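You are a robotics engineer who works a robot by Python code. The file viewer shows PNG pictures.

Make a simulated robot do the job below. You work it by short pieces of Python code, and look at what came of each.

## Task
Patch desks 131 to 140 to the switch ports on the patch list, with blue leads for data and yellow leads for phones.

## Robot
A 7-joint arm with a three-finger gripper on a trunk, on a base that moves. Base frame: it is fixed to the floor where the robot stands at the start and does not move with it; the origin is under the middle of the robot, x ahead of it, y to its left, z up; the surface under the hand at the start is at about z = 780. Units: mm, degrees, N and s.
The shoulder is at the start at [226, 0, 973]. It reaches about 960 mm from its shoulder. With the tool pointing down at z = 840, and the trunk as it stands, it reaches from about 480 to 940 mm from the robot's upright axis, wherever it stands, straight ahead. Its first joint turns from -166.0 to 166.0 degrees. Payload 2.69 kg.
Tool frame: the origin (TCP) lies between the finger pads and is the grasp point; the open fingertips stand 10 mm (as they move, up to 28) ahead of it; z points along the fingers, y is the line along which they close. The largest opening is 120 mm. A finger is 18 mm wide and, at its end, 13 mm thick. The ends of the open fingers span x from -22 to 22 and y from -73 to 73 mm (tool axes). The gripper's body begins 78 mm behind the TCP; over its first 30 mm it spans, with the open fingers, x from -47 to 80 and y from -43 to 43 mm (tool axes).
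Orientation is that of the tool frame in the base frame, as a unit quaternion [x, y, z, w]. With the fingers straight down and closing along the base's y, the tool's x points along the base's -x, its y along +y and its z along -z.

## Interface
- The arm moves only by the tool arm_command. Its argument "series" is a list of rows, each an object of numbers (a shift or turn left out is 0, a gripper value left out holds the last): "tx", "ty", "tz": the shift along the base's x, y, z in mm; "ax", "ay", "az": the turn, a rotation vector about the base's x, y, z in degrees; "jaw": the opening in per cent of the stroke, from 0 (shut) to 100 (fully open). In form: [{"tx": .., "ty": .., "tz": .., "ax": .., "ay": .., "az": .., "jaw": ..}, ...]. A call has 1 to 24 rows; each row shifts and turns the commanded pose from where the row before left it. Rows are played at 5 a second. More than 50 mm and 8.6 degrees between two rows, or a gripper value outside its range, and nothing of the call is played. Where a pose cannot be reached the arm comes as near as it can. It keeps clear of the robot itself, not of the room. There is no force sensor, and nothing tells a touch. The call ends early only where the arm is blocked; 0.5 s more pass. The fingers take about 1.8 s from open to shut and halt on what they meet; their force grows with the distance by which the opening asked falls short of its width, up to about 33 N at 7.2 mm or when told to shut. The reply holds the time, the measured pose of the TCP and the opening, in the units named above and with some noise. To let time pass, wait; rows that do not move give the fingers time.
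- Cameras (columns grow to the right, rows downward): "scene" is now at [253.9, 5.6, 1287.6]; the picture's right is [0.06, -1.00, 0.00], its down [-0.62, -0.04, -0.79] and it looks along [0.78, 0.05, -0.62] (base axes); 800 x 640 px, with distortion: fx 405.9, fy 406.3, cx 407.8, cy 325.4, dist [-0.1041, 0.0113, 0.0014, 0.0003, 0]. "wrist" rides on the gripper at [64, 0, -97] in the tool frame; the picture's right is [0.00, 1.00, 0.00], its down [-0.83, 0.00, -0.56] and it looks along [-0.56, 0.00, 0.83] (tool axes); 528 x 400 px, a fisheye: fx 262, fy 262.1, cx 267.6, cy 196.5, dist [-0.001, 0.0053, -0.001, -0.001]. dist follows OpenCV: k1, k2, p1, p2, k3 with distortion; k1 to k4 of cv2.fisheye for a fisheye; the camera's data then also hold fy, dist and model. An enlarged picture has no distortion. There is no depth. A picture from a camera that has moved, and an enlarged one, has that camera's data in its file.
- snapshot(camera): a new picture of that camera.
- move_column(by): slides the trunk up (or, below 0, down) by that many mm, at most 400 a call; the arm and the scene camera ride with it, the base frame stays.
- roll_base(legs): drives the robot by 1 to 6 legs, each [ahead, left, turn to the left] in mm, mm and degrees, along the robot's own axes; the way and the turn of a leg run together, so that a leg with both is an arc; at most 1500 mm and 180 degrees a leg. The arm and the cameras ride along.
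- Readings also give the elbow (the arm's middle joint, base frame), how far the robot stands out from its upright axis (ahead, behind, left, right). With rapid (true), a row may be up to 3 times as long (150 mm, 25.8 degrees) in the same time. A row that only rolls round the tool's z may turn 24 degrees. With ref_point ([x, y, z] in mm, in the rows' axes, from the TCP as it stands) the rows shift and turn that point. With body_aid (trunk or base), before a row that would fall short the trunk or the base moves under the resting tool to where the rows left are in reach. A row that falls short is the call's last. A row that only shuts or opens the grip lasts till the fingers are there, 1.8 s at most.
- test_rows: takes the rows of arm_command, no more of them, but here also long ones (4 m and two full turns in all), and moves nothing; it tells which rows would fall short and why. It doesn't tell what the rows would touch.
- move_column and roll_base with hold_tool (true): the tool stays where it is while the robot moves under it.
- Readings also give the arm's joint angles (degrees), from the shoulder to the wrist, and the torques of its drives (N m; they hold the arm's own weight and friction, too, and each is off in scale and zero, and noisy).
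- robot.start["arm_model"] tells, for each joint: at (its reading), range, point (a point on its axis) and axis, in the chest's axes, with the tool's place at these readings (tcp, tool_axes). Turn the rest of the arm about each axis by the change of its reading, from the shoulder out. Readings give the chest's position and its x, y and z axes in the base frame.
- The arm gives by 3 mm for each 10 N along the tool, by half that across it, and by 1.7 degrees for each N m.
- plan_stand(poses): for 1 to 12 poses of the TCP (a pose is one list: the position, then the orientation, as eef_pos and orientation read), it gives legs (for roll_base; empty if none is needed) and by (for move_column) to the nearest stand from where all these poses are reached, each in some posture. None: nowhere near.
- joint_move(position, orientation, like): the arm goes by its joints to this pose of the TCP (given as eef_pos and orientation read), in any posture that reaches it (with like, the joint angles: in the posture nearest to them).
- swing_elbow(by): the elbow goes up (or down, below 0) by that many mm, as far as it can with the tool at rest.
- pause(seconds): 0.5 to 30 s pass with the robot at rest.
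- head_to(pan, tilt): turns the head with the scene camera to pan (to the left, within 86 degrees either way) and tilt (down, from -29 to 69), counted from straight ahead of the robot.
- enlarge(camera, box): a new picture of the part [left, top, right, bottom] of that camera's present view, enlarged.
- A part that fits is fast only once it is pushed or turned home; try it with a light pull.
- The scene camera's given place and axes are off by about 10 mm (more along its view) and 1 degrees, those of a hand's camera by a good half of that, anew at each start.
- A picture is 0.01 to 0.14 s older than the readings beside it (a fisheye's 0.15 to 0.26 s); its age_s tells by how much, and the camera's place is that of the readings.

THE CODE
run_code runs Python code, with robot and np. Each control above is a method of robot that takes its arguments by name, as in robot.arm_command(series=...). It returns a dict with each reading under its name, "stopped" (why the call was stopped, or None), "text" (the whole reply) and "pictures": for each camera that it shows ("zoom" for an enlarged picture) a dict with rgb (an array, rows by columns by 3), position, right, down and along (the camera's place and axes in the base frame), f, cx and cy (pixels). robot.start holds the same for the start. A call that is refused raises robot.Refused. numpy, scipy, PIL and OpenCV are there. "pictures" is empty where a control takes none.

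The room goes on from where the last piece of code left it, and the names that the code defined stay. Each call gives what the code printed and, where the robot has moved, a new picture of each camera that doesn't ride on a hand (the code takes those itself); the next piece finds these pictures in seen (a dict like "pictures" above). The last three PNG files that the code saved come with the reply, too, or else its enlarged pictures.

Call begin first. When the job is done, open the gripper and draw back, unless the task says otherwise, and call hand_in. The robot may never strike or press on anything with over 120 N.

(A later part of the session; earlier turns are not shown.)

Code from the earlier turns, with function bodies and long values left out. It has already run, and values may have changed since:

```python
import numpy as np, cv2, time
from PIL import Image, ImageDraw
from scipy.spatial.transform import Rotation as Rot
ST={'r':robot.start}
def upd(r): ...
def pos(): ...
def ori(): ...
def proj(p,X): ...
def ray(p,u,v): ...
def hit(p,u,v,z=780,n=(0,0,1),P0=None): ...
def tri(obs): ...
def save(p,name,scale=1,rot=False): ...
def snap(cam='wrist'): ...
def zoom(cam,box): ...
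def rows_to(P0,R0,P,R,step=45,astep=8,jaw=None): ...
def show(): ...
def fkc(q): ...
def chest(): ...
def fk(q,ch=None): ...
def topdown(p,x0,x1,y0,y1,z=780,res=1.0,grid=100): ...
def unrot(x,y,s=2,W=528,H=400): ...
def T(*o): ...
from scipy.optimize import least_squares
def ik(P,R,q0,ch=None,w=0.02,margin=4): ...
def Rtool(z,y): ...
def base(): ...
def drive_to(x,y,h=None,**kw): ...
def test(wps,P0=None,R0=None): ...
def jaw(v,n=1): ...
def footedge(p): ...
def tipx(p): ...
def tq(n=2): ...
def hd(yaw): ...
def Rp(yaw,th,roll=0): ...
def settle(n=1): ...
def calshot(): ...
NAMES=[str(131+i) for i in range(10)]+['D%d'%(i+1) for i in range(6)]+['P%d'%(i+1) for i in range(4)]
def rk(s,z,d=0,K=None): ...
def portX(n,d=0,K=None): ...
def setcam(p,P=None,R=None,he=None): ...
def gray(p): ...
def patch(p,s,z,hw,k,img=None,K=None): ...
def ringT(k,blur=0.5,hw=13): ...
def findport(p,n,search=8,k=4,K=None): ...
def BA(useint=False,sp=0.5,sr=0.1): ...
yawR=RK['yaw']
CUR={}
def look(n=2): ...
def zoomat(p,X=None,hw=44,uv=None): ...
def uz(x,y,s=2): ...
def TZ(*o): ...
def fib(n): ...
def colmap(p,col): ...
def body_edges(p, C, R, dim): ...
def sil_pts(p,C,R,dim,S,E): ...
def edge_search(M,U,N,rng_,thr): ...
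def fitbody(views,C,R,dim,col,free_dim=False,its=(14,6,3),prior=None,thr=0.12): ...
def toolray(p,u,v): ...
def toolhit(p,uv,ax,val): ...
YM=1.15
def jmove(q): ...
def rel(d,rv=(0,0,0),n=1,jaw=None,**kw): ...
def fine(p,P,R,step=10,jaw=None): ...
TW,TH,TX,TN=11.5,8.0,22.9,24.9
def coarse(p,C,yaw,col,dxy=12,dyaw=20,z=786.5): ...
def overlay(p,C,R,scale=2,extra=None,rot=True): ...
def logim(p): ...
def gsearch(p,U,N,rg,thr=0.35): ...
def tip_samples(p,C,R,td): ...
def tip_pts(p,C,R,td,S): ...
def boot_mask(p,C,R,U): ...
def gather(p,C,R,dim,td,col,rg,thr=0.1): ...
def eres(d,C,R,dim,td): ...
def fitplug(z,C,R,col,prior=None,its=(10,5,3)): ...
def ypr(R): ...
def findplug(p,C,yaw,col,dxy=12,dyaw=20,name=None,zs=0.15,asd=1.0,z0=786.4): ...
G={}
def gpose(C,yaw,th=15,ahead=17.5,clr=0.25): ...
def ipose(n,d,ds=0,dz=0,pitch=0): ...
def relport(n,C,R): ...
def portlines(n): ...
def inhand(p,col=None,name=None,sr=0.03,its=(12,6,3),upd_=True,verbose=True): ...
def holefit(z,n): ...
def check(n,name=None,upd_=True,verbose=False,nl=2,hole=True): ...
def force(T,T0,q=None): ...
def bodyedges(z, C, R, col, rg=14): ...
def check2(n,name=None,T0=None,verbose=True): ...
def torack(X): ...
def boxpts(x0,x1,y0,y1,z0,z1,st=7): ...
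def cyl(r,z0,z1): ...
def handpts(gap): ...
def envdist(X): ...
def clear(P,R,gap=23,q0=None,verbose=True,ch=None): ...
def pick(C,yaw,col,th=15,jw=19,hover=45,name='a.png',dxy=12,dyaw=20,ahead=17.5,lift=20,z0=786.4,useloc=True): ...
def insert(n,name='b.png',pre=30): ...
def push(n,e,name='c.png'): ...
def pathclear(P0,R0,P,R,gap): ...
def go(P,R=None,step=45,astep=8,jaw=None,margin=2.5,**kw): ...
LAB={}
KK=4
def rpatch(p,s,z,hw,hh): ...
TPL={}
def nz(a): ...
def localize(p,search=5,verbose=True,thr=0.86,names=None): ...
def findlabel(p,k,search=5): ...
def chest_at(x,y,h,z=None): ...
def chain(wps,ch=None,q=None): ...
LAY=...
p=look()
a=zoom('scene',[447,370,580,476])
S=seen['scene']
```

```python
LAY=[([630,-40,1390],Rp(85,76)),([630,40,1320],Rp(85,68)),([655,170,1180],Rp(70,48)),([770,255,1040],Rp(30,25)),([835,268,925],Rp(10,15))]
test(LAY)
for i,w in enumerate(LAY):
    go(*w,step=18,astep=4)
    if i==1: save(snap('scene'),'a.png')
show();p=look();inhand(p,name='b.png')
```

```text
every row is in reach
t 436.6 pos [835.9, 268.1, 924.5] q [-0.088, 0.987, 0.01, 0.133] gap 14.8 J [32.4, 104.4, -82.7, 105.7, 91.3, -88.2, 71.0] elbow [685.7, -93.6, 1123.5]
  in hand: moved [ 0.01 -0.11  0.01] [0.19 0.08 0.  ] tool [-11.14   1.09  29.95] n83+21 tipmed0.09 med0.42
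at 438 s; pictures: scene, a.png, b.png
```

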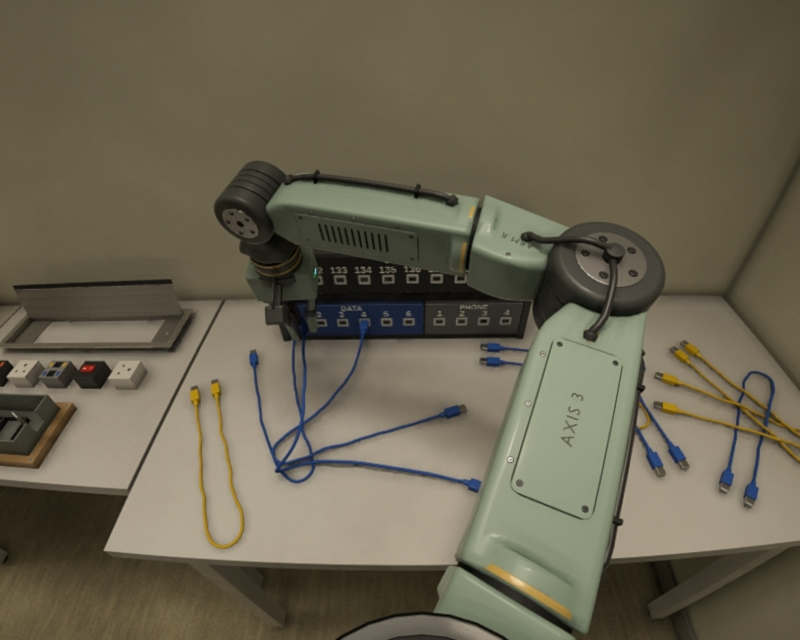

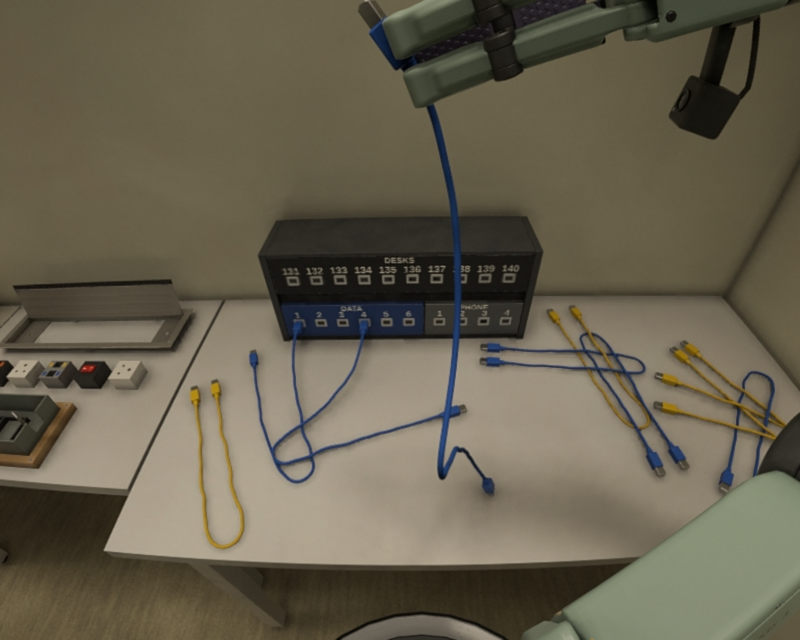

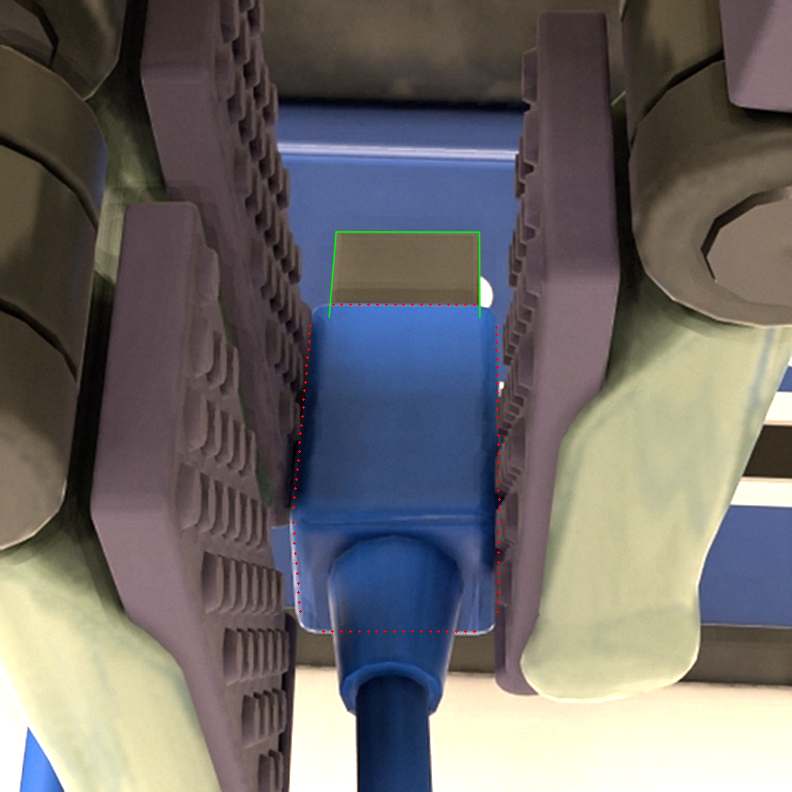

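```python
insert('D2')
```

```text
in hand: moved [-0.05  0.01 -0.06] [-0.03 -0.38 -0.02] tool [-11.07   1.1   30.  ] n85+17 tipmed0.06 med0.68
D2 d,s,z [31.24 -0.4  -0.95] ypr [-0.38 -0.37  0.13] tool [-11.07   1.1   30.  ] np 13 hole [nan nan nan] T [ 1.34 27.38  8.38 -1.19 -0.52  0.1 ]
D2 d,s,z [ 5.34 -0.11  0.69] ypr [-0.13 -0.23  0.15] tool [-11.06   1.12  30.01] np 10 hole [ 0.22 -0.36  0.15] T [ 1.15 28.53  8.35 -1.03 -0.49  0.17]
D2 d,s,z [1.87 1.02 0.44] ypr [-0.34  0.02 -0.11] tool [-11.03   1.2   30.03] np 9 hole [ 0.27 -0.39  0.08] T [ 1.44 28.54  8.25 -1.06 -0.5   0.15]
D2 d,s,z [ 1.76 -0.51  0.32] ypr [ 0.1   0.07 -0.11] tool [-11.04   1.09  30.03] np 9 hole [ 0.25 -0.42  0.09] T [ 1.36 28.75  8.36 -0.97 -0.47  0.15]
D2 d,s,z [ 0.73 -0.49  0.29] ypr [ 0.05  0.02 -0.11] tool [-11.04   1.1   30.04] np 9 hole [ 0.29 -0.46  0.11] T [ 1.53 28.82  8.36 -1.11 -0.49  0.15]
D2 d,s,z [ 1.62  0.44 -0.76] ypr [-0.35  0.01 -0.11] tool [-11.04   1.17  30.05] np 9 hole [ 0.21 -0.33  0.11] T [ 1.23 28.69  8.54 -1.03 -0.49  0.13]
D2 d,s,z [1.72 0.43 0.31] ypr [-0.34  0.   -0.1 ] tool [-11.04   1.17  30.05] np 9 hole [ 0.26 -0.37  0.1 ] T [ 1.57 29.    8.33 -0.94 -0.49  0.12]
D2 d,s,z [ 1.56 -0.49 -0.81] ypr [-0.06  0.08 -0.14] tool [-11.06   1.09  30.05] np 9 hole [ 0.23 -0.38  0.08] T [ 1.41 28.84  8.25 -0.85 -0.49  0.15]
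D2 d,s,z [-0.59 -0.16 -0.14] ypr [ 0.    0.07 -0.11] slip [-0.04  0.22] np 9 F [-0.11 -0.05  0.4 ]
D2 d,s,z [-2.85 -0.06 -0.1 ] ypr [-0.03  0.06 -0.1 ] slip [0.1  0.25] np 9 F [ 1.25 -0.68 -0.13]
D2 d,s,z [-3.78  0.09 -0.1 ] ypr [ 0.14  0.17 -0.01] slip [0.11 0.27] np 9 F [ 2.56 -2.47  0.58]
D2 d,s,z [-6.73  0.07 -0.04] ypr [0.14 0.26 0.02] slip [0.07 0.07] np 9 F [ 3.01 -2.33  0.84]
D2 d,s,z [-8.38  0.16 -0.04] ypr [ 0.09  0.69 -0.1 ] slip [0.03 0.23] np 8 F [8.55 0.09 1.99]
D2 d,s,z [-9.59  0.18 -0.14] ypr [ 0.01  0.7  -0.19] slip [0.04 0.19] np 8 F [11.7   1.67 -0.05]
D2 d,s,z [-13.38   0.4   -0.05] ypr [ 0.05  0.59 -0.14] slip [0.09 0.2 ] np 7 F [9.59 1.33 0.33]
D2 d,s,z [-13.54   0.28  -0.18] ypr [ 0.    0.7  -0.19] slip [0.07 0.08] np 8 F [11.99  2.14 -0.41]
D2 d,s,z [-13.79   0.36  -0.23] ypr [-0.04  0.87 -0.22] slip [0.06 0.18] np 8 F [18.02  3.33 -2.19]
D2 d,s,z [-13.63   0.3   -0.08] ypr [ 0.11 -0.1  -0.02] slip [0.09 0.18] np 7 F [-2.68 -2.46  1.31]
SEATED D2 depth 13.79 pull 2.7 N
at 471 s; pictures: scene, b.png, c.png
```

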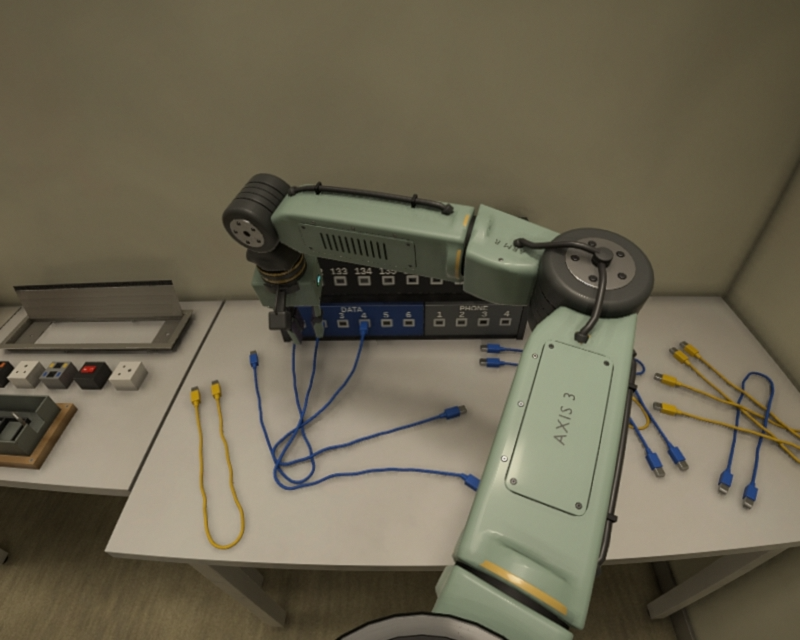

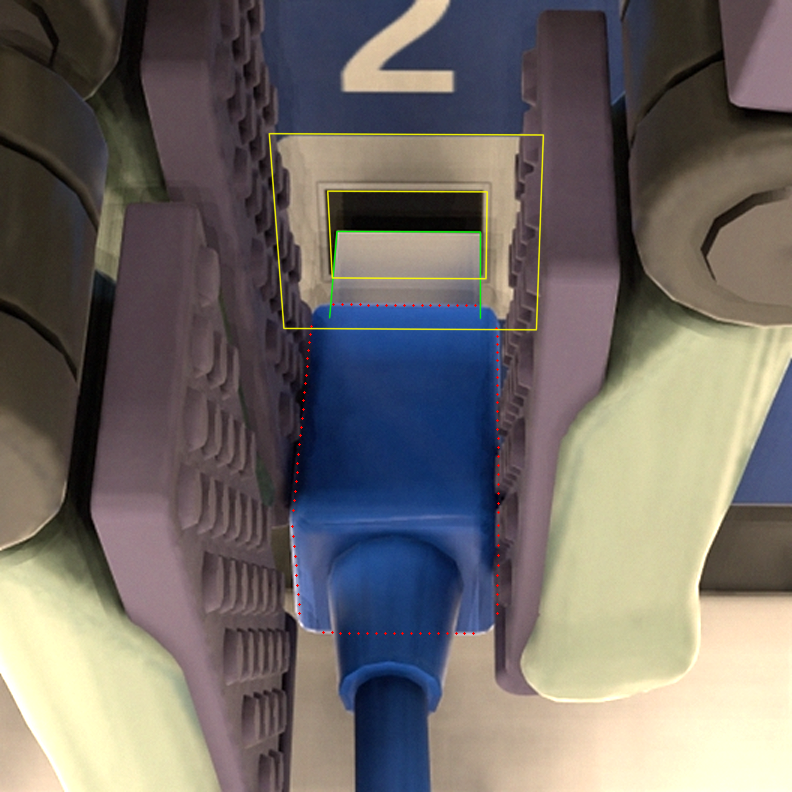

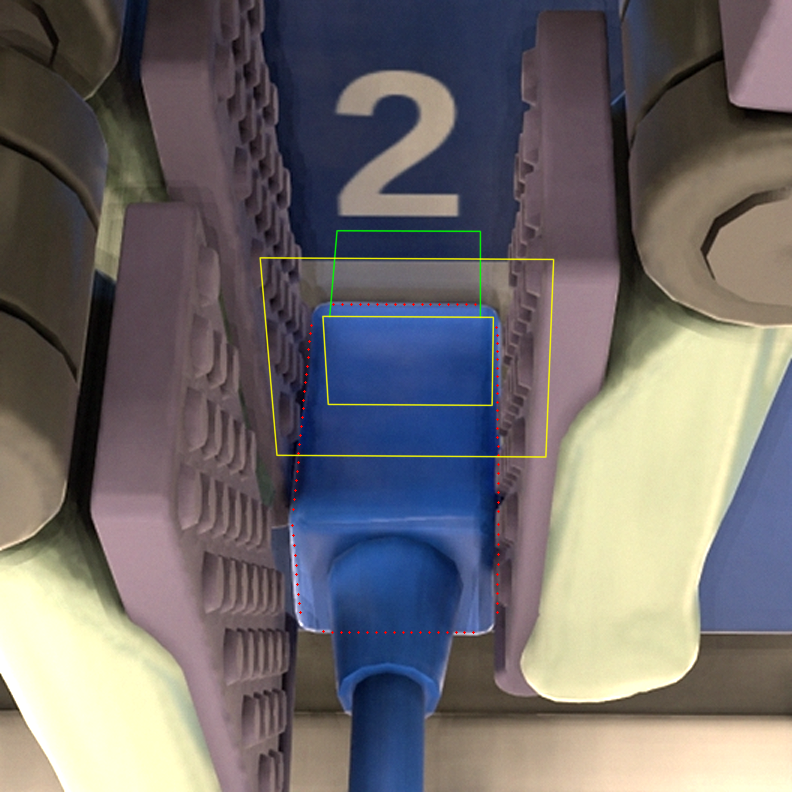

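```python
go([760,250,1000],Rp(yawR,20));
PARKARM=([640,-330,1130],Rp(-10,25))
go(*PARKARM);settle();S=snap('scene')
zs=zoom('scene',[250,210,550,350])
def sc(p,x=None):
    x=SCX if x is None else x;q=dict(p);M=np.stack([p['right'],p['down'],p['along']],1);q['position']=p['position']+M@x[:3]
    q['right'],q['down'],q['along']=(M@Rot.from_rotvec(x[3:],degrees=True).as_matrix()).T;return q
gray(zs);obs=[]
for n in NAMES[:10]:
    s,z,(hw,hh)=LAB['L'+n];Cc=cv2.matchTemplate(rpatch(zs,s,z,hw+30,hh+30),TPL['L'+n],cv2.TM_CCOEFF_NORMED);j,i=np.unravel_index(Cc.argmax(),Cc.shape)
    print(n,round(float(Cc.max()),2),-(i/KK-30),-(j/KK-30))
    if Cc.max()>0.8: obs.append((zs,rk(s,z),proj(zs,rk(s-(i/KK-30),z-(j/KK-30)))[0]))
topdown(S,520,1150,-650,550,786).save('a.png')
```

```text
131 0.96 -19.0 -1.5
132 0.97 -18.5 -1.25
133 0.97 -18.0 -0.75
134 0.97 -17.5 -0.5
135 0.98 -17.25 -0.0
136 0.98 -17.25 0.5
137 0.98 -17.0 0.75
138 0.98 -17.0 1.25
139 0.98 -17.0 1.5
140 0.97 -17.25 2.0
at 475 s; pictures: scene, a.png
```

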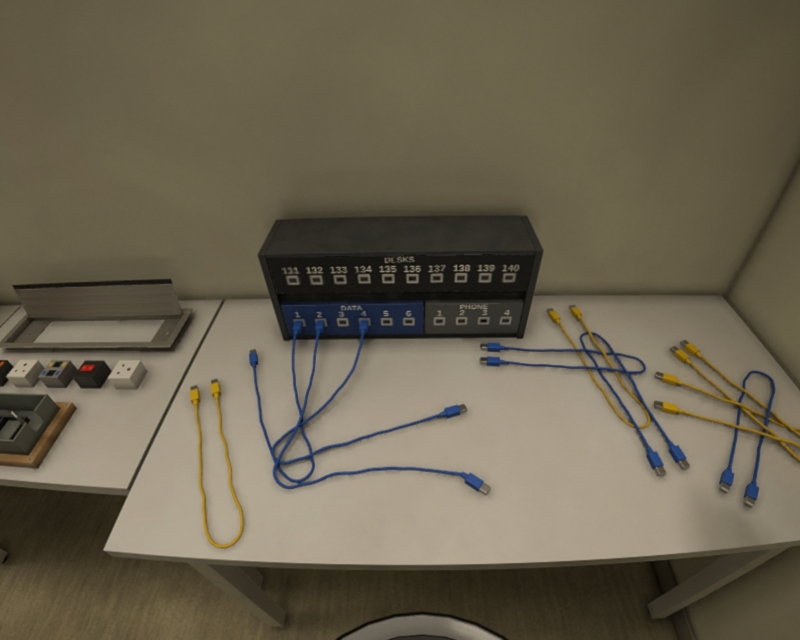

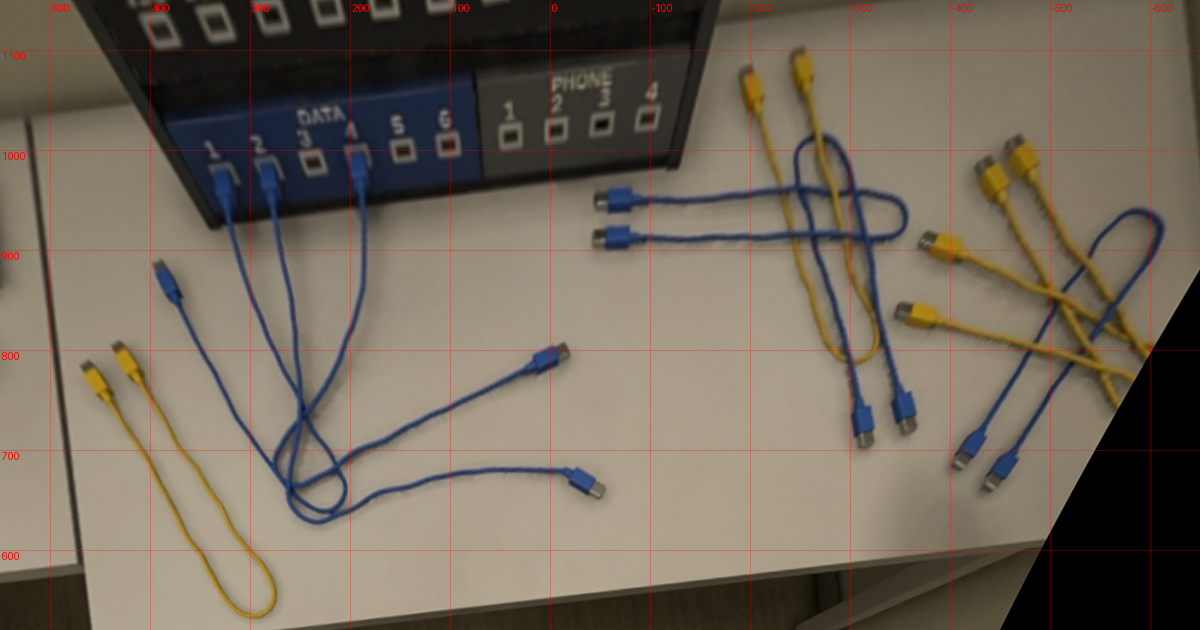

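```python
for tr,m in(((943.2,-49.2),(951,-68)),((906.5,-47.5),(912,-66)),((766,476),(769,455)),((786,444.5),(789,425)),((828,-351),(834,-374)),((736,-335),(740,-354)),((1070,-228),(1080,-252))):
    obs.append((S,np.array([*tr,786.]),proj(S,[*m,786.])[0]))
s=least_squares(lambda x:np.r_[np.concatenate([(proj(sc(p,x),X)[0]-u)/p['f']*600 for p,X,u in obs]),x[:3]/10,x[3:]/1],np.zeros(6));SCX=s.x;print(SCX,np.abs(s.fun).max())
def smap(name='a.png',box=(520,1150,-650,550),res=1.0):
    settle();S=sc(snap('scene'));topdown(S,*box,786,res,50).save(name);CUR['S']=S;return S
def szoom(x0,x1,y0,y1,name='b.png',res=0.4):
    S=CUR['S'];uv=proj(S,[[x,y,786] for x in(x0,x1) for y in(y0,y1)]);lo=np.maximum(uv.min(0)-5,0);hi=np.minimum(uv.max(0)+5,[800,640])
    z=sc(zoom('scene',[*lo,*hi]));topdown(z,x0,x1,y0,y1,786,res,50).save(name);return z
S=smap();z=szoom(600,950,-100,450)
C,R,zz=None,None,None
for c,y in(((788,18),-70),((664,-18),-118)):
    sc_,C,yaw=coarse(z,c,y,'b',12,20);print(sc_,C,yaw)
```

```text
[-8.8  -3.65 -1.41 -0.37 -0.74  0.3 ] 1.4581926588525251
1.9694986 [784.   23.  786.5] -62.0
1.9716252 [664.  -14.5 786.5] -118.0
at 476 s; pictures: scene, a.png, b.png
```

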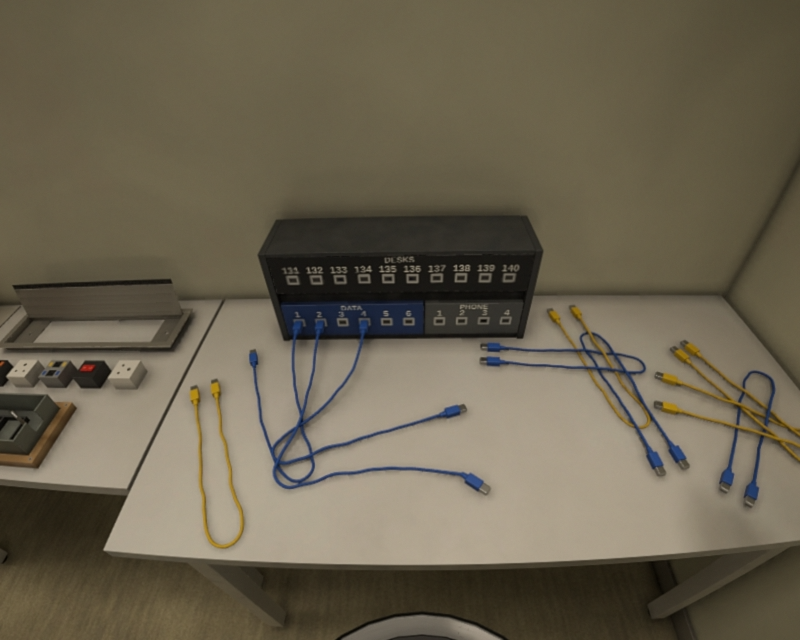

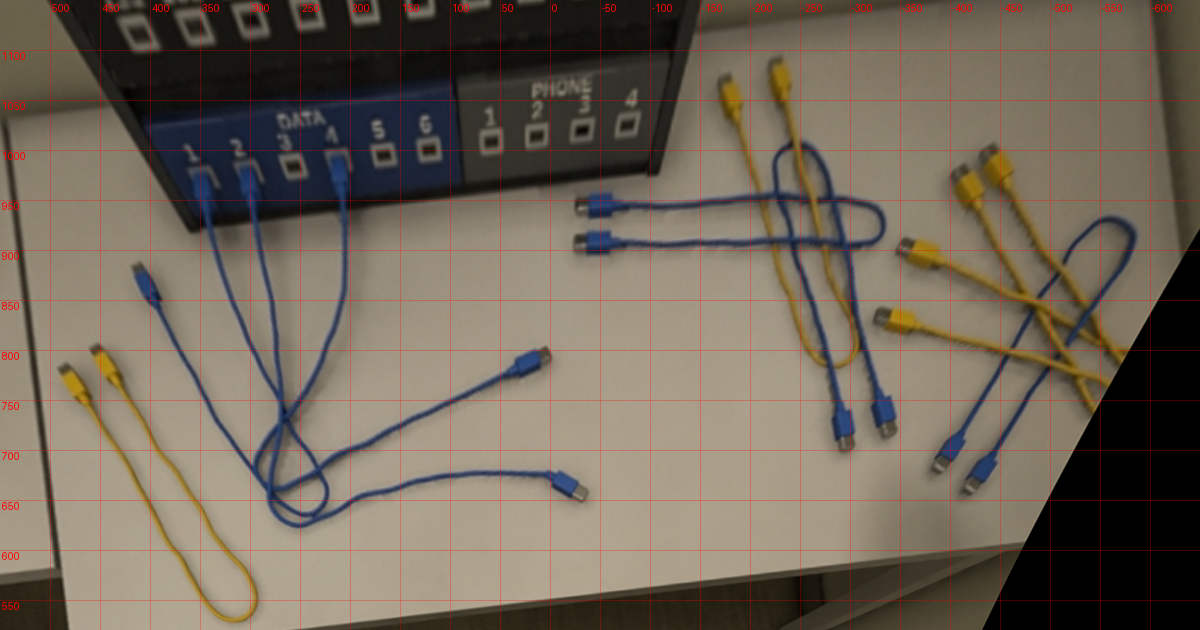

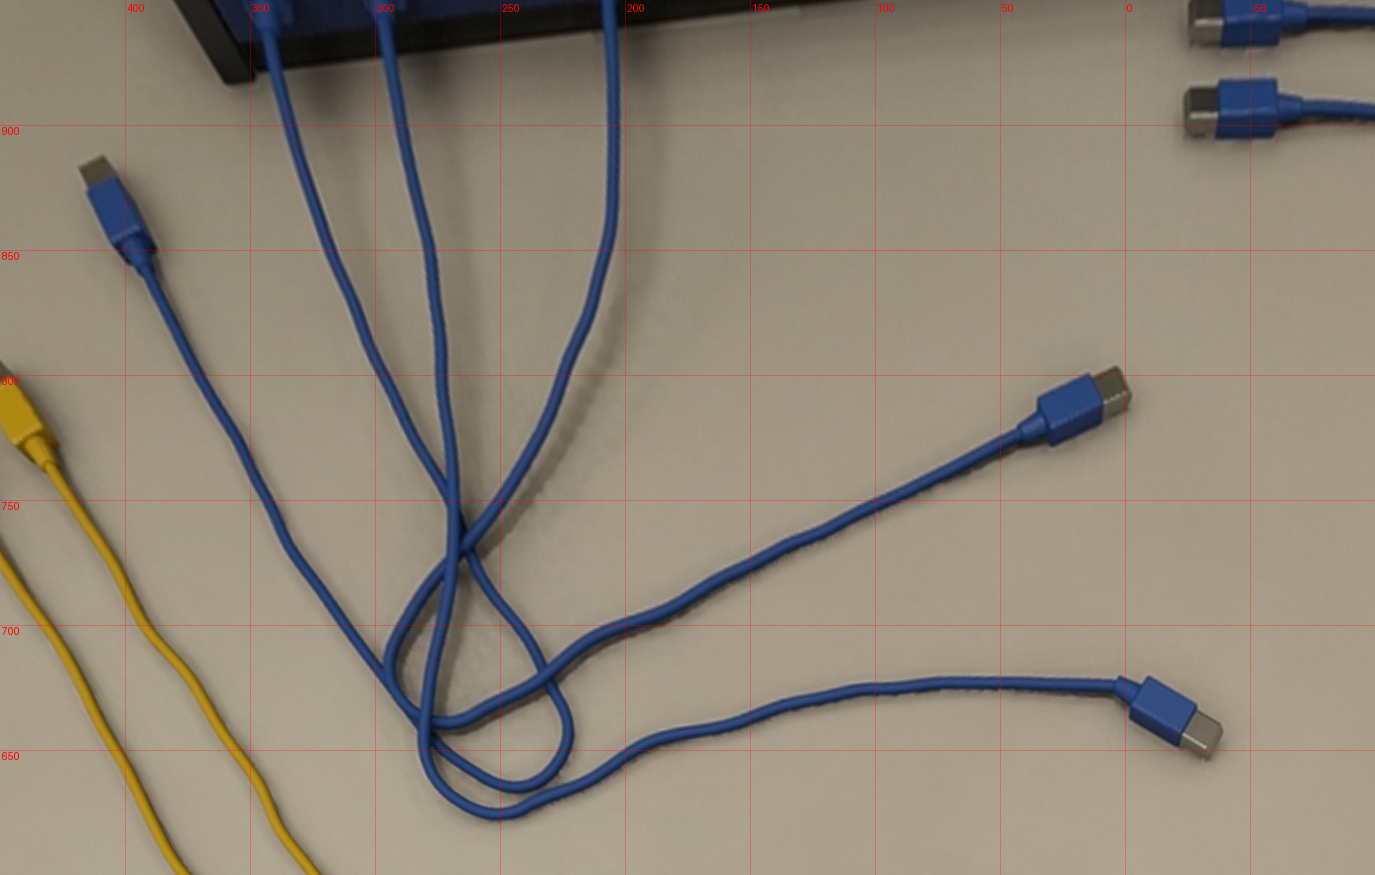

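```python
go([760,40,950],Rp(-62,15),jaw=19)
pick([784,23],-62,'b')
go([810,120,920],Rp(-35,15),step=20,astep=5);go([835,260,955],Rp(-5,15),step=20,astep=5);go(*ipose('131',45),step=20)
clear(*ipose('131',-13.5),15)
insert('131')
```

```text
plug [786.18  21.65 786.28] ypr [-64.45   0.1    1.77] score 2.00 n58+21 inl79 med0.32
plug [786.04  21.28 786.17] ypr [-64.6   -0.17   0.03] score 2.00 n71+21 inl87 med0.18
plug [785.85  21.27 786.11] ypr [-64.69  -0.13  -0.09] score 2.00 n73+21 inl89 med0.14
at grip: err fwd,lat,z [-0.01  0.77  1.06] F [ 0.03  0.   -0.02]
plug [786.19  21.43 785.92] ypr [-64.64   0.11  -0.07] score 2.00 n71+21 inl89 med0.17
   now [ 0.03 -0.05  0.04]
gap 14.5
  in hand: moved [0.06 0.07 0.06] [-0.02 -0.03 -0.01] tool [-10.08   1.07  30.01] n86+21 tipmed0.03 med0.40
   plug ypr in tool [-0.02  0.02 -0.01]
clear hand(rack,back,right) [  1. 140. 886.] arm [167. 174. 545.] ik err 0.0 [ 22. 106. -84.  86.  92. -91.  65.]
  in hand: moved [ 0.05 -0.06  0.04] [-0.42 -0.    0.01] tool [-10.13   1.01  29.98] n80+21 tipmed0.08 med0.39
131 d,s,z [30.65 -0.24 -0.96] ypr [-0.7  -0.04  0.22] tool [-10.13   1.01  29.98] np 24 hole [nan nan nan] T [ 1.57 27.45  8.04 -1.81 -0.53  0.15]
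131 d,s,z [5.12 1.06 1.66] ypr [-0.1  -0.55 -0.27] tool [-10.01   1.    30.05] np 20 hole [-0.15 -0.55  0.1 ] T [ 1.52 28.88  8.02 -1.96 -0.54  0.18]
131 d,s,z [ 2.19 -0.8  -0.49] ypr [0.15 0.03 0.07] tool [-9.99  1.02 30.06] np 18 hole [ 0.52 -0.61  0.11] T [ 1.41 29.57  8.   -1.58 -0.53  0.19]
131 d,s,z [ 1.4   0.35 -0.03] ypr [0.17 0.05 0.07] tool [-10.     1.02  30.06] np 18 hole [-0.6  -0.6   0.13] T [ 1.5  29.21  8.   -1.54 -0.54  0.21]
131 d,s,z [ 1.35  0.35 -0.03] ypr [0.16 0.06 0.07] tool [-10.     1.02  30.06] np 17 hole [-0.59 -0.59  0.13] T [ 1.5  29.27  7.95 -1.71 -0.53  0.2 ]
131 d,s,z [-0.61 -0.49 -0.09] ypr [0.2  0.11 0.1 ] slip [-0.05  0.45] np 19 F [ 0.37 -0.72  0.62]
131 d,s,z [-2.11 -0.09  0.17] ypr [ 0.32 -0.01  0.19] slip [0.17 0.53] np 18 F [ 1.47 -2.53 -1.23]
131 d,s,z [-3.69  0.28  0.18] ypr [0.4  0.07 0.19] slip [0.22 0.42] np 18 F [ 3.06 -2.63 -1.42]
131 d,s,z [-6.42  0.3   0.23] ypr [0.42 0.11 0.19] slip [0.15 0.4 ] np 19 F [ 3.66 -2.46 -1.86]
131 d,s,z [-7.95  0.32  0.15] ypr [0.39 0.4  0.11] slip [0.14 0.41] np 17 F [ 8.25 -1.38 -1.23]
131 d,s,z [-11.84   0.39   0.22] ypr [0.35 0.38 0.09] slip [0.17 0.39] np 16 F [ 7.41 -1.28 -1.22]
131 d,s,z [-13.1    0.35   0.15] ypr [ 0.21  0.42 -0.01] slip [0.24 0.39] np 14 F [ 8.54  0.46 -1.23]
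131 d,s,z [-13.12   0.36   0.17] ypr [0.35 0.56 0.05] slip [0.22 0.4 ] np 15 F [11.23 -0.45 -1.28]
131 d,s,z [-13.2    0.36   0.08] ypr [ 0.22  0.77 -0.07] slip [0.21 0.41] np 13 F [14.58  2.2  -1.55]
131 d,s,z [-13.28   0.31   0.15] ypr [ 0.19 -0.03  0.09] slip [0.24 0.38] np 15 F [-0.48 -1.3  -1.79]
SEATED 131 depth 13.20 pull 0.5 N
at 523 s; pictures: scene, a.png, b.png, c.png
```

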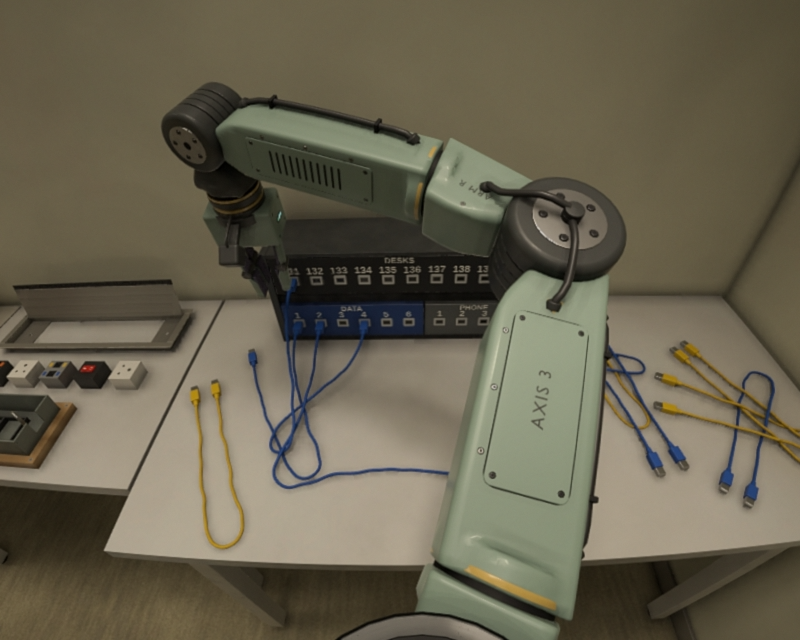

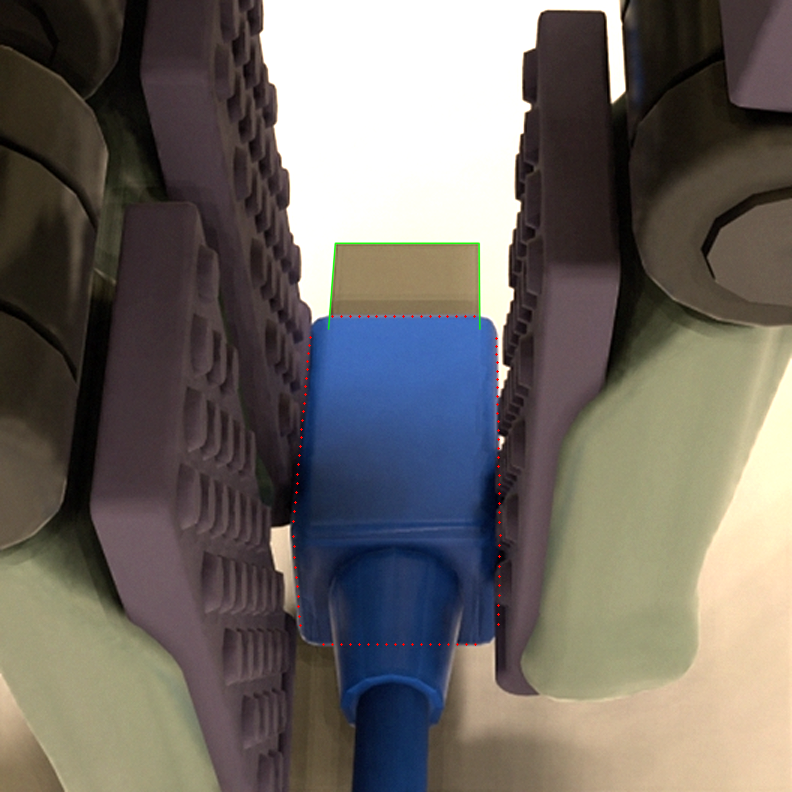

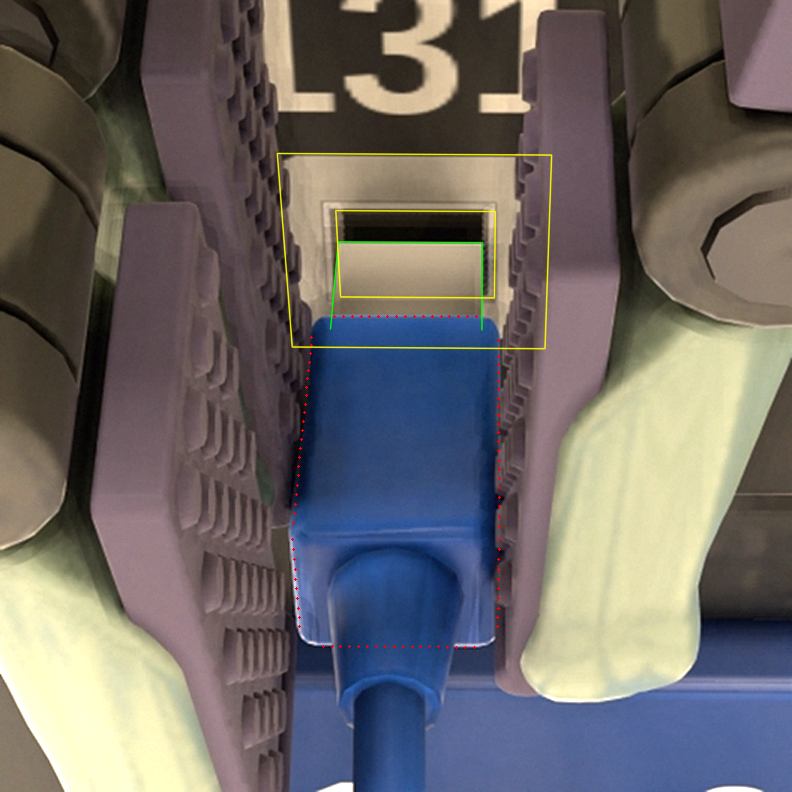

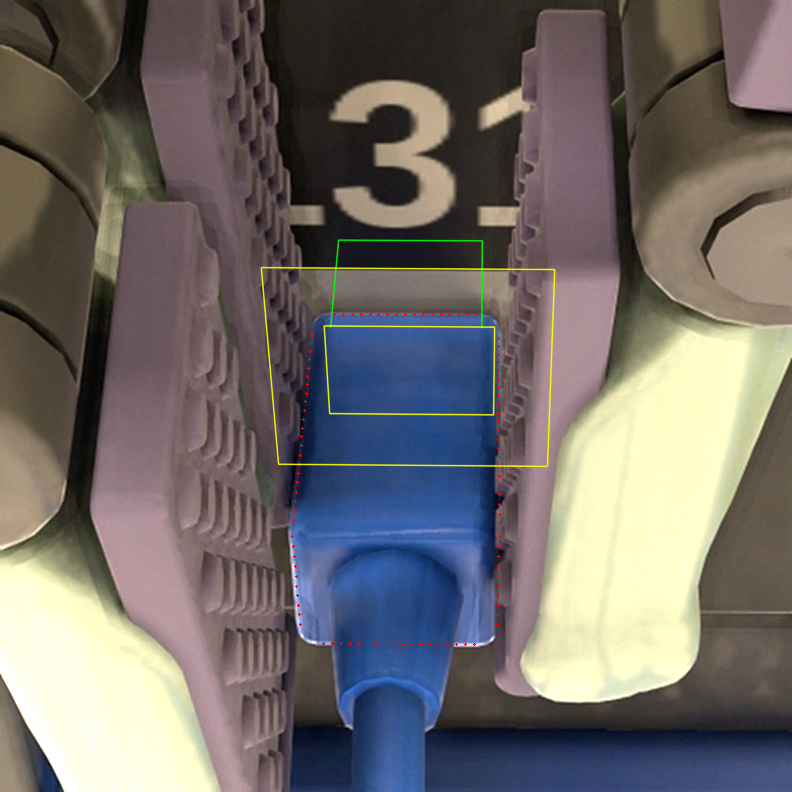

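```python
go(rk(150,1030,70),Rp(yawR,10));go(rk(150,1040,30),Rp(yawR-90,0),jaw=100);p=localize(look(3));show()
ims=[]
for n in('131','D1','D2','D4'):
    z=zoomat(p,portX(n,10),44);ims.append(overlay(z,portX(n,TN-13.6),Rot.from_euler('z',yawR,degrees=True),1.5,portlines(n)))
im=Image.new('RGB',(1584,1584))
for i,v in enumerate(ims): im.paste(v,(792*(i%2),792*(i//2)))
im.save('a.png')
```

```text
t 527.9 pos [901.3, 272.6, 1039.7] q [0.659, 0.752, -0.001, -0.004] gap 119.8 J [18.1, 114.3, -86.3, 65.2, 111.4, -103.0, 139.6] elbow [684.5, -2.0, 1184.3]
at 528 s; pictures: scene, a.png
```

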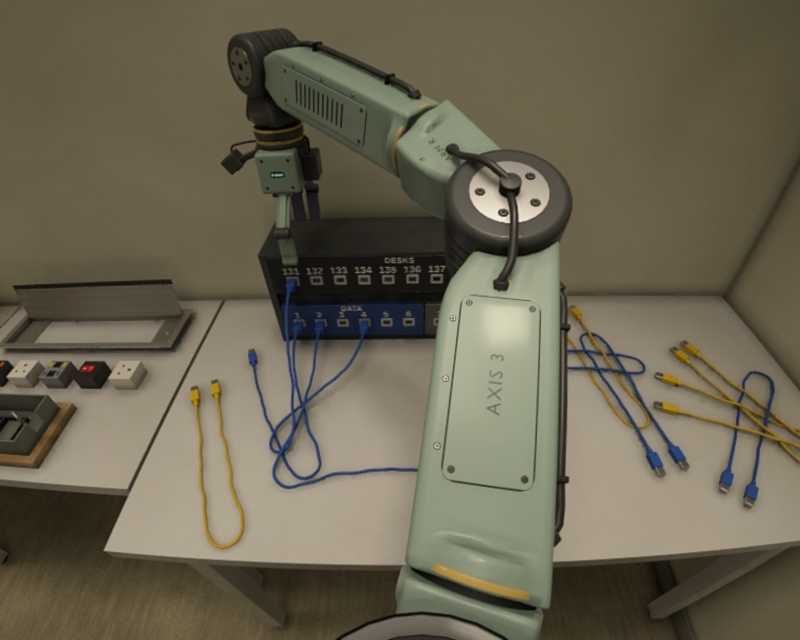

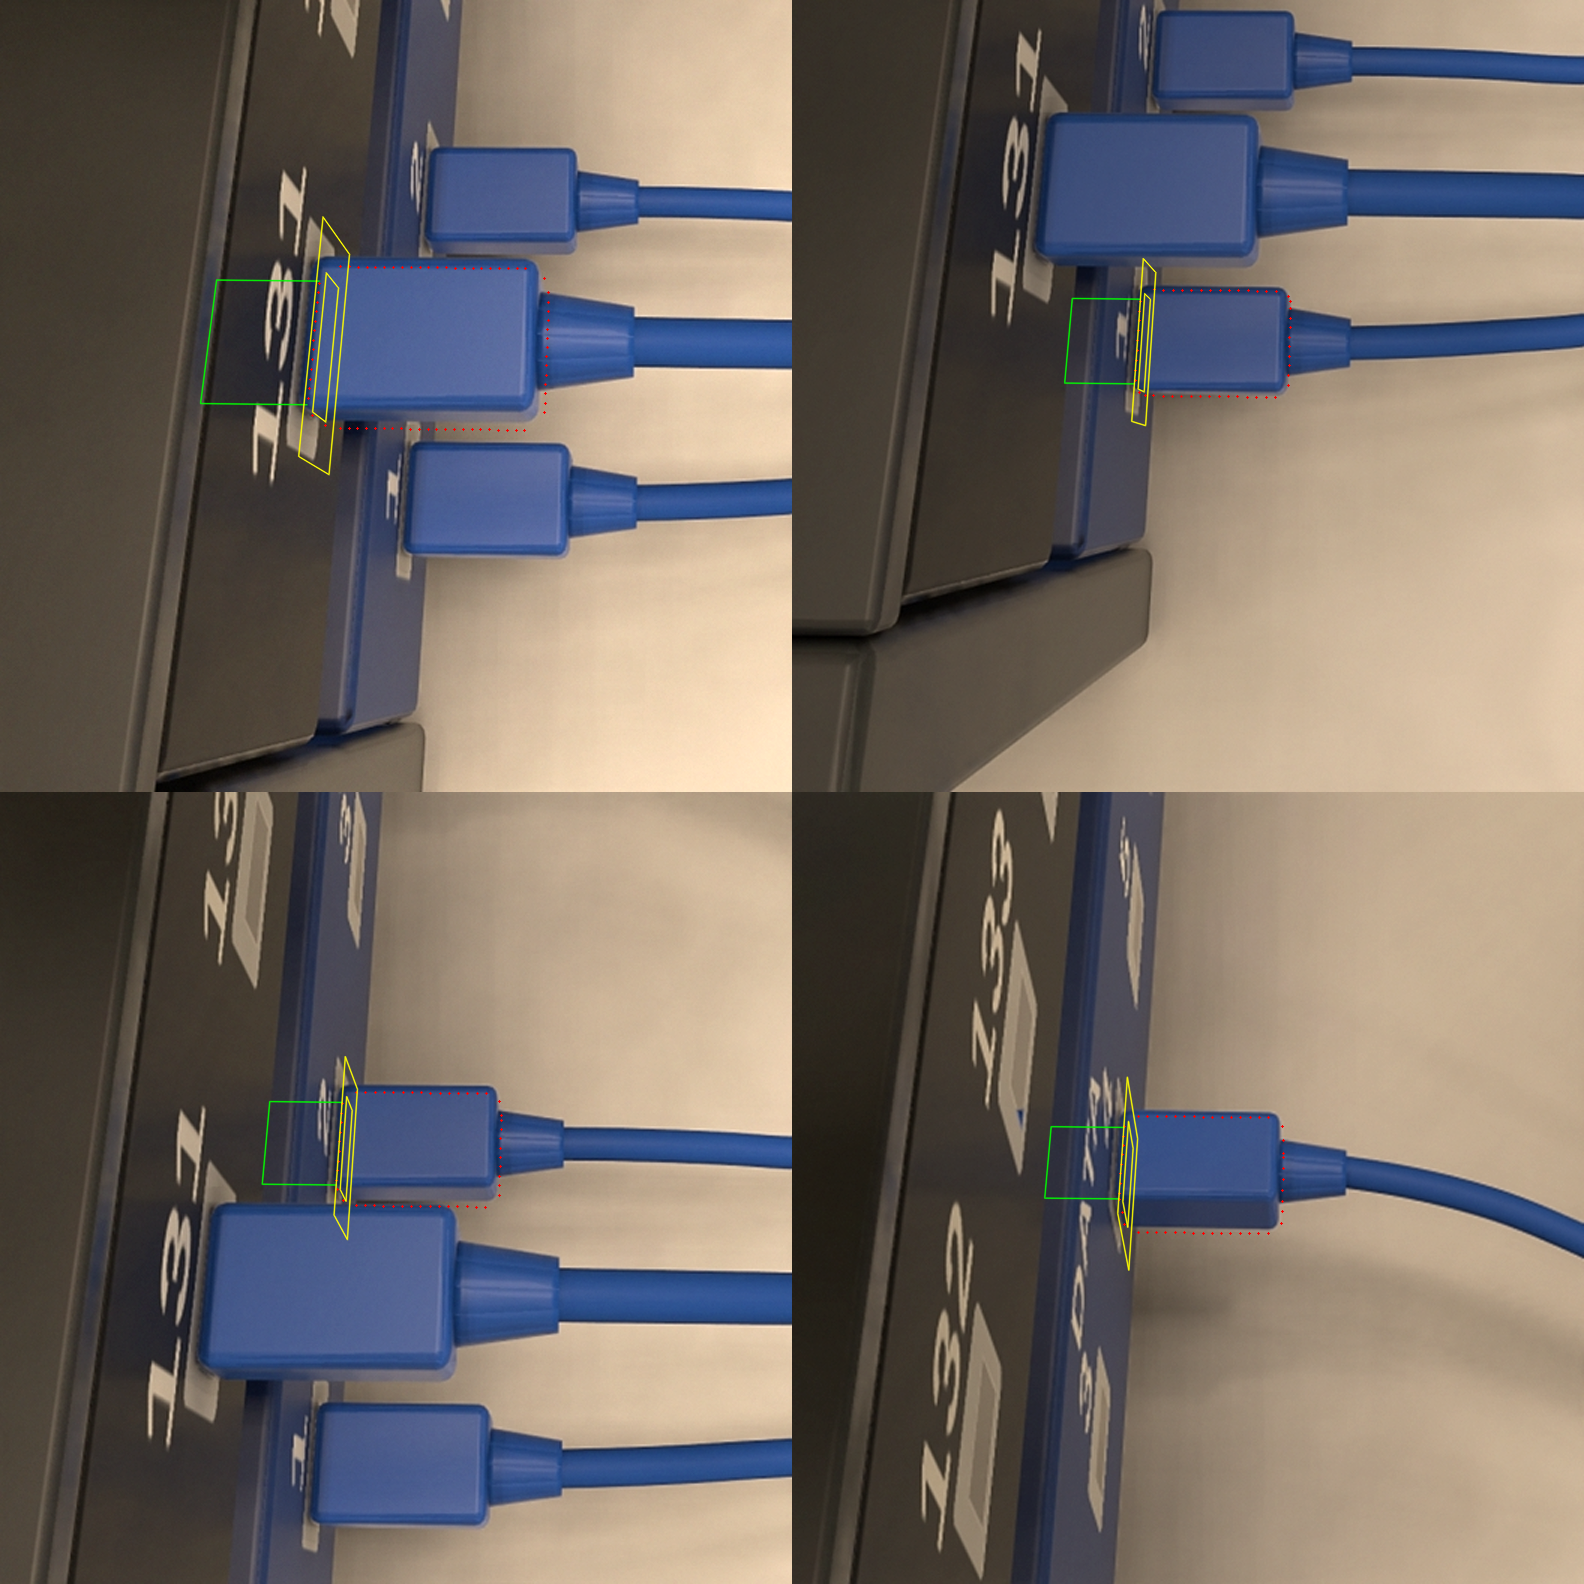

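```python
import inspect
def gpose0(C,yaw,rev):
    R=Rp(yaw+(180 if rev else 0),0);P=np.array([C[0],C[1],808.6])-R.apply([0,YM,0]);return P,R
def grab(C,yaw,col,rev,jw=20,dxy=12,dyaw=20,lift=30,name='a.png',z0=786.4):
    Pg,Rg=gpose0(C,yaw,rev);go(Pg+[0,0,45],Rg,jaw=jw);p=look();C,R,z=findplug(p,C,yaw,col,dxy,dyaw,name=name,z0=z0);yaw=ypr(R)[0]
    Pg,Rg=gpose0(C,yaw,rev);fine(p,Pg+[0,0,16],Rg);p=look();C,R,z=findplug(p,C,yaw,col,4,6,z0=z0);Pg,Rg=gpose0(C,ypr(R)[0],rev)
    fine(p,Pg+[0,0,1],Rg,step=5);jaw(0);rel([0,0,lift],n=4);print('gap',ST['r']['finger_gap']);G.clear();G.update(rev=rev)
def path(wps,step=20,astep=5,**kw):
    for P,R in wps: go(P,R,step=step,astep=astep,**kw)
def setdown(P,R,dz=0,up=80,jw=20):
    go(np.array(P)+[0,0,12+dz],R,step=15);p=look();fine(p,np.array(P)+[0,0,1.2+dz],R,step=5);jaw(jw);rel([0,0,up],n=4)
go([800,150,1080],Rp(-20,20),jaw=20);go([750,-100,1080],Rp(10,15))
drive_to(255,-230,7);show()
W1_=[gpose0([736,-335],197,True),([790,-430,880],Rp(40,0)),([930,-500,890],Rp(75,0)),([1060,-485,860],Rp(98,0)),gpose0([1075,-480],280,True)]
chain(W1_);test([([760,-335,950],Rp(17,0))]+W1_)
```

```text
base [ 252.7 -233.3    6.5] []
t 534.6 pos [873.2, -338.8, 1080.6] q [-0.08, 0.988, 0.011, 0.128] gap 24.1 J [88.6, 105.2, -54.8, 113.4, 112.0, -101.4, 30.7] elbow [558.5, -544.2, 1144.2]
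clear hand(rack,back,right) [279. 358. 263.] arm [283. 353.  38.] ik err 0.0 [105.  90. -87. 145.  92. -91.  29.]
clear hand(rack,back,right) [320. 314. 153.] arm [340. 311.  39.] ik err 0.0 [105.  92. -77. 126. 100. -99. -11.]
clear hand(rack,back,right) [344. 186.  41.] arm [364. 181.  37.] ik err 0.0 [  86.   94.  -80.   94.   95. -100.  -60.]
clear hand(rack,back,right) [335.  60.  38.] arm [344.  50.  68.] ik err 0.0 [ 65.  93. -84.  66.  90. -96. -91.]
clear hand(rack,back,right) [331.  43.  41.] arm [329.  34.  71.] ik err 0.0 [ 62.  89. -87.  62.  88. -92. -93.]
every row is in reach
at 535 s; pictures: scene
```

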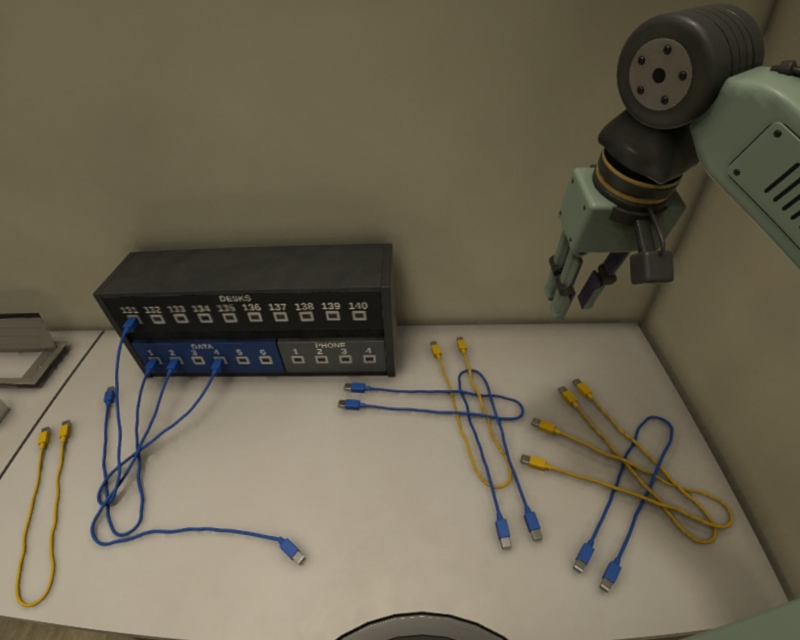

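```python
S=smap('a.png');szoom(650,1120,-650,-150,'b.png',0.4)
go([760,-335,950],Rp(17,0));show()
grab([736,-335],197,'b',True,name='c.png');show()
```

```text
t 536.4 pos [759.9, -336.1, 949.6] q [-0.148, 0.989, 0.002, 0.002] gap 24.1 J [101.9, 102.8, -65.9, 134.5, 116.2, -97.1, 26.5] elbow [480.8, -559.7, 1123.4]
plug [ 738.78 -333.04  786.35] ypr [-163.34   -1.64    0.49] score 2.00 n48+19 inl59 med0.17
plug [ 738.04 -332.62  786.44] ypr [-163.76   -1.3     0.56] score 2.00 n62+21 inl75 med0.34
gap 14.7
t 543.8 pos [740.4, -335.1, 840.4] q [-0.142, 0.99, -0.002, 0.001] gap 14.7 J [104.6, 94.9, -84.0, 144.2, 97.6, -89.7, 29.8] elbow [465.2, -568.4, 1072.3]
at 544 s; pictures: scene, a.png, b.png, c.png
```

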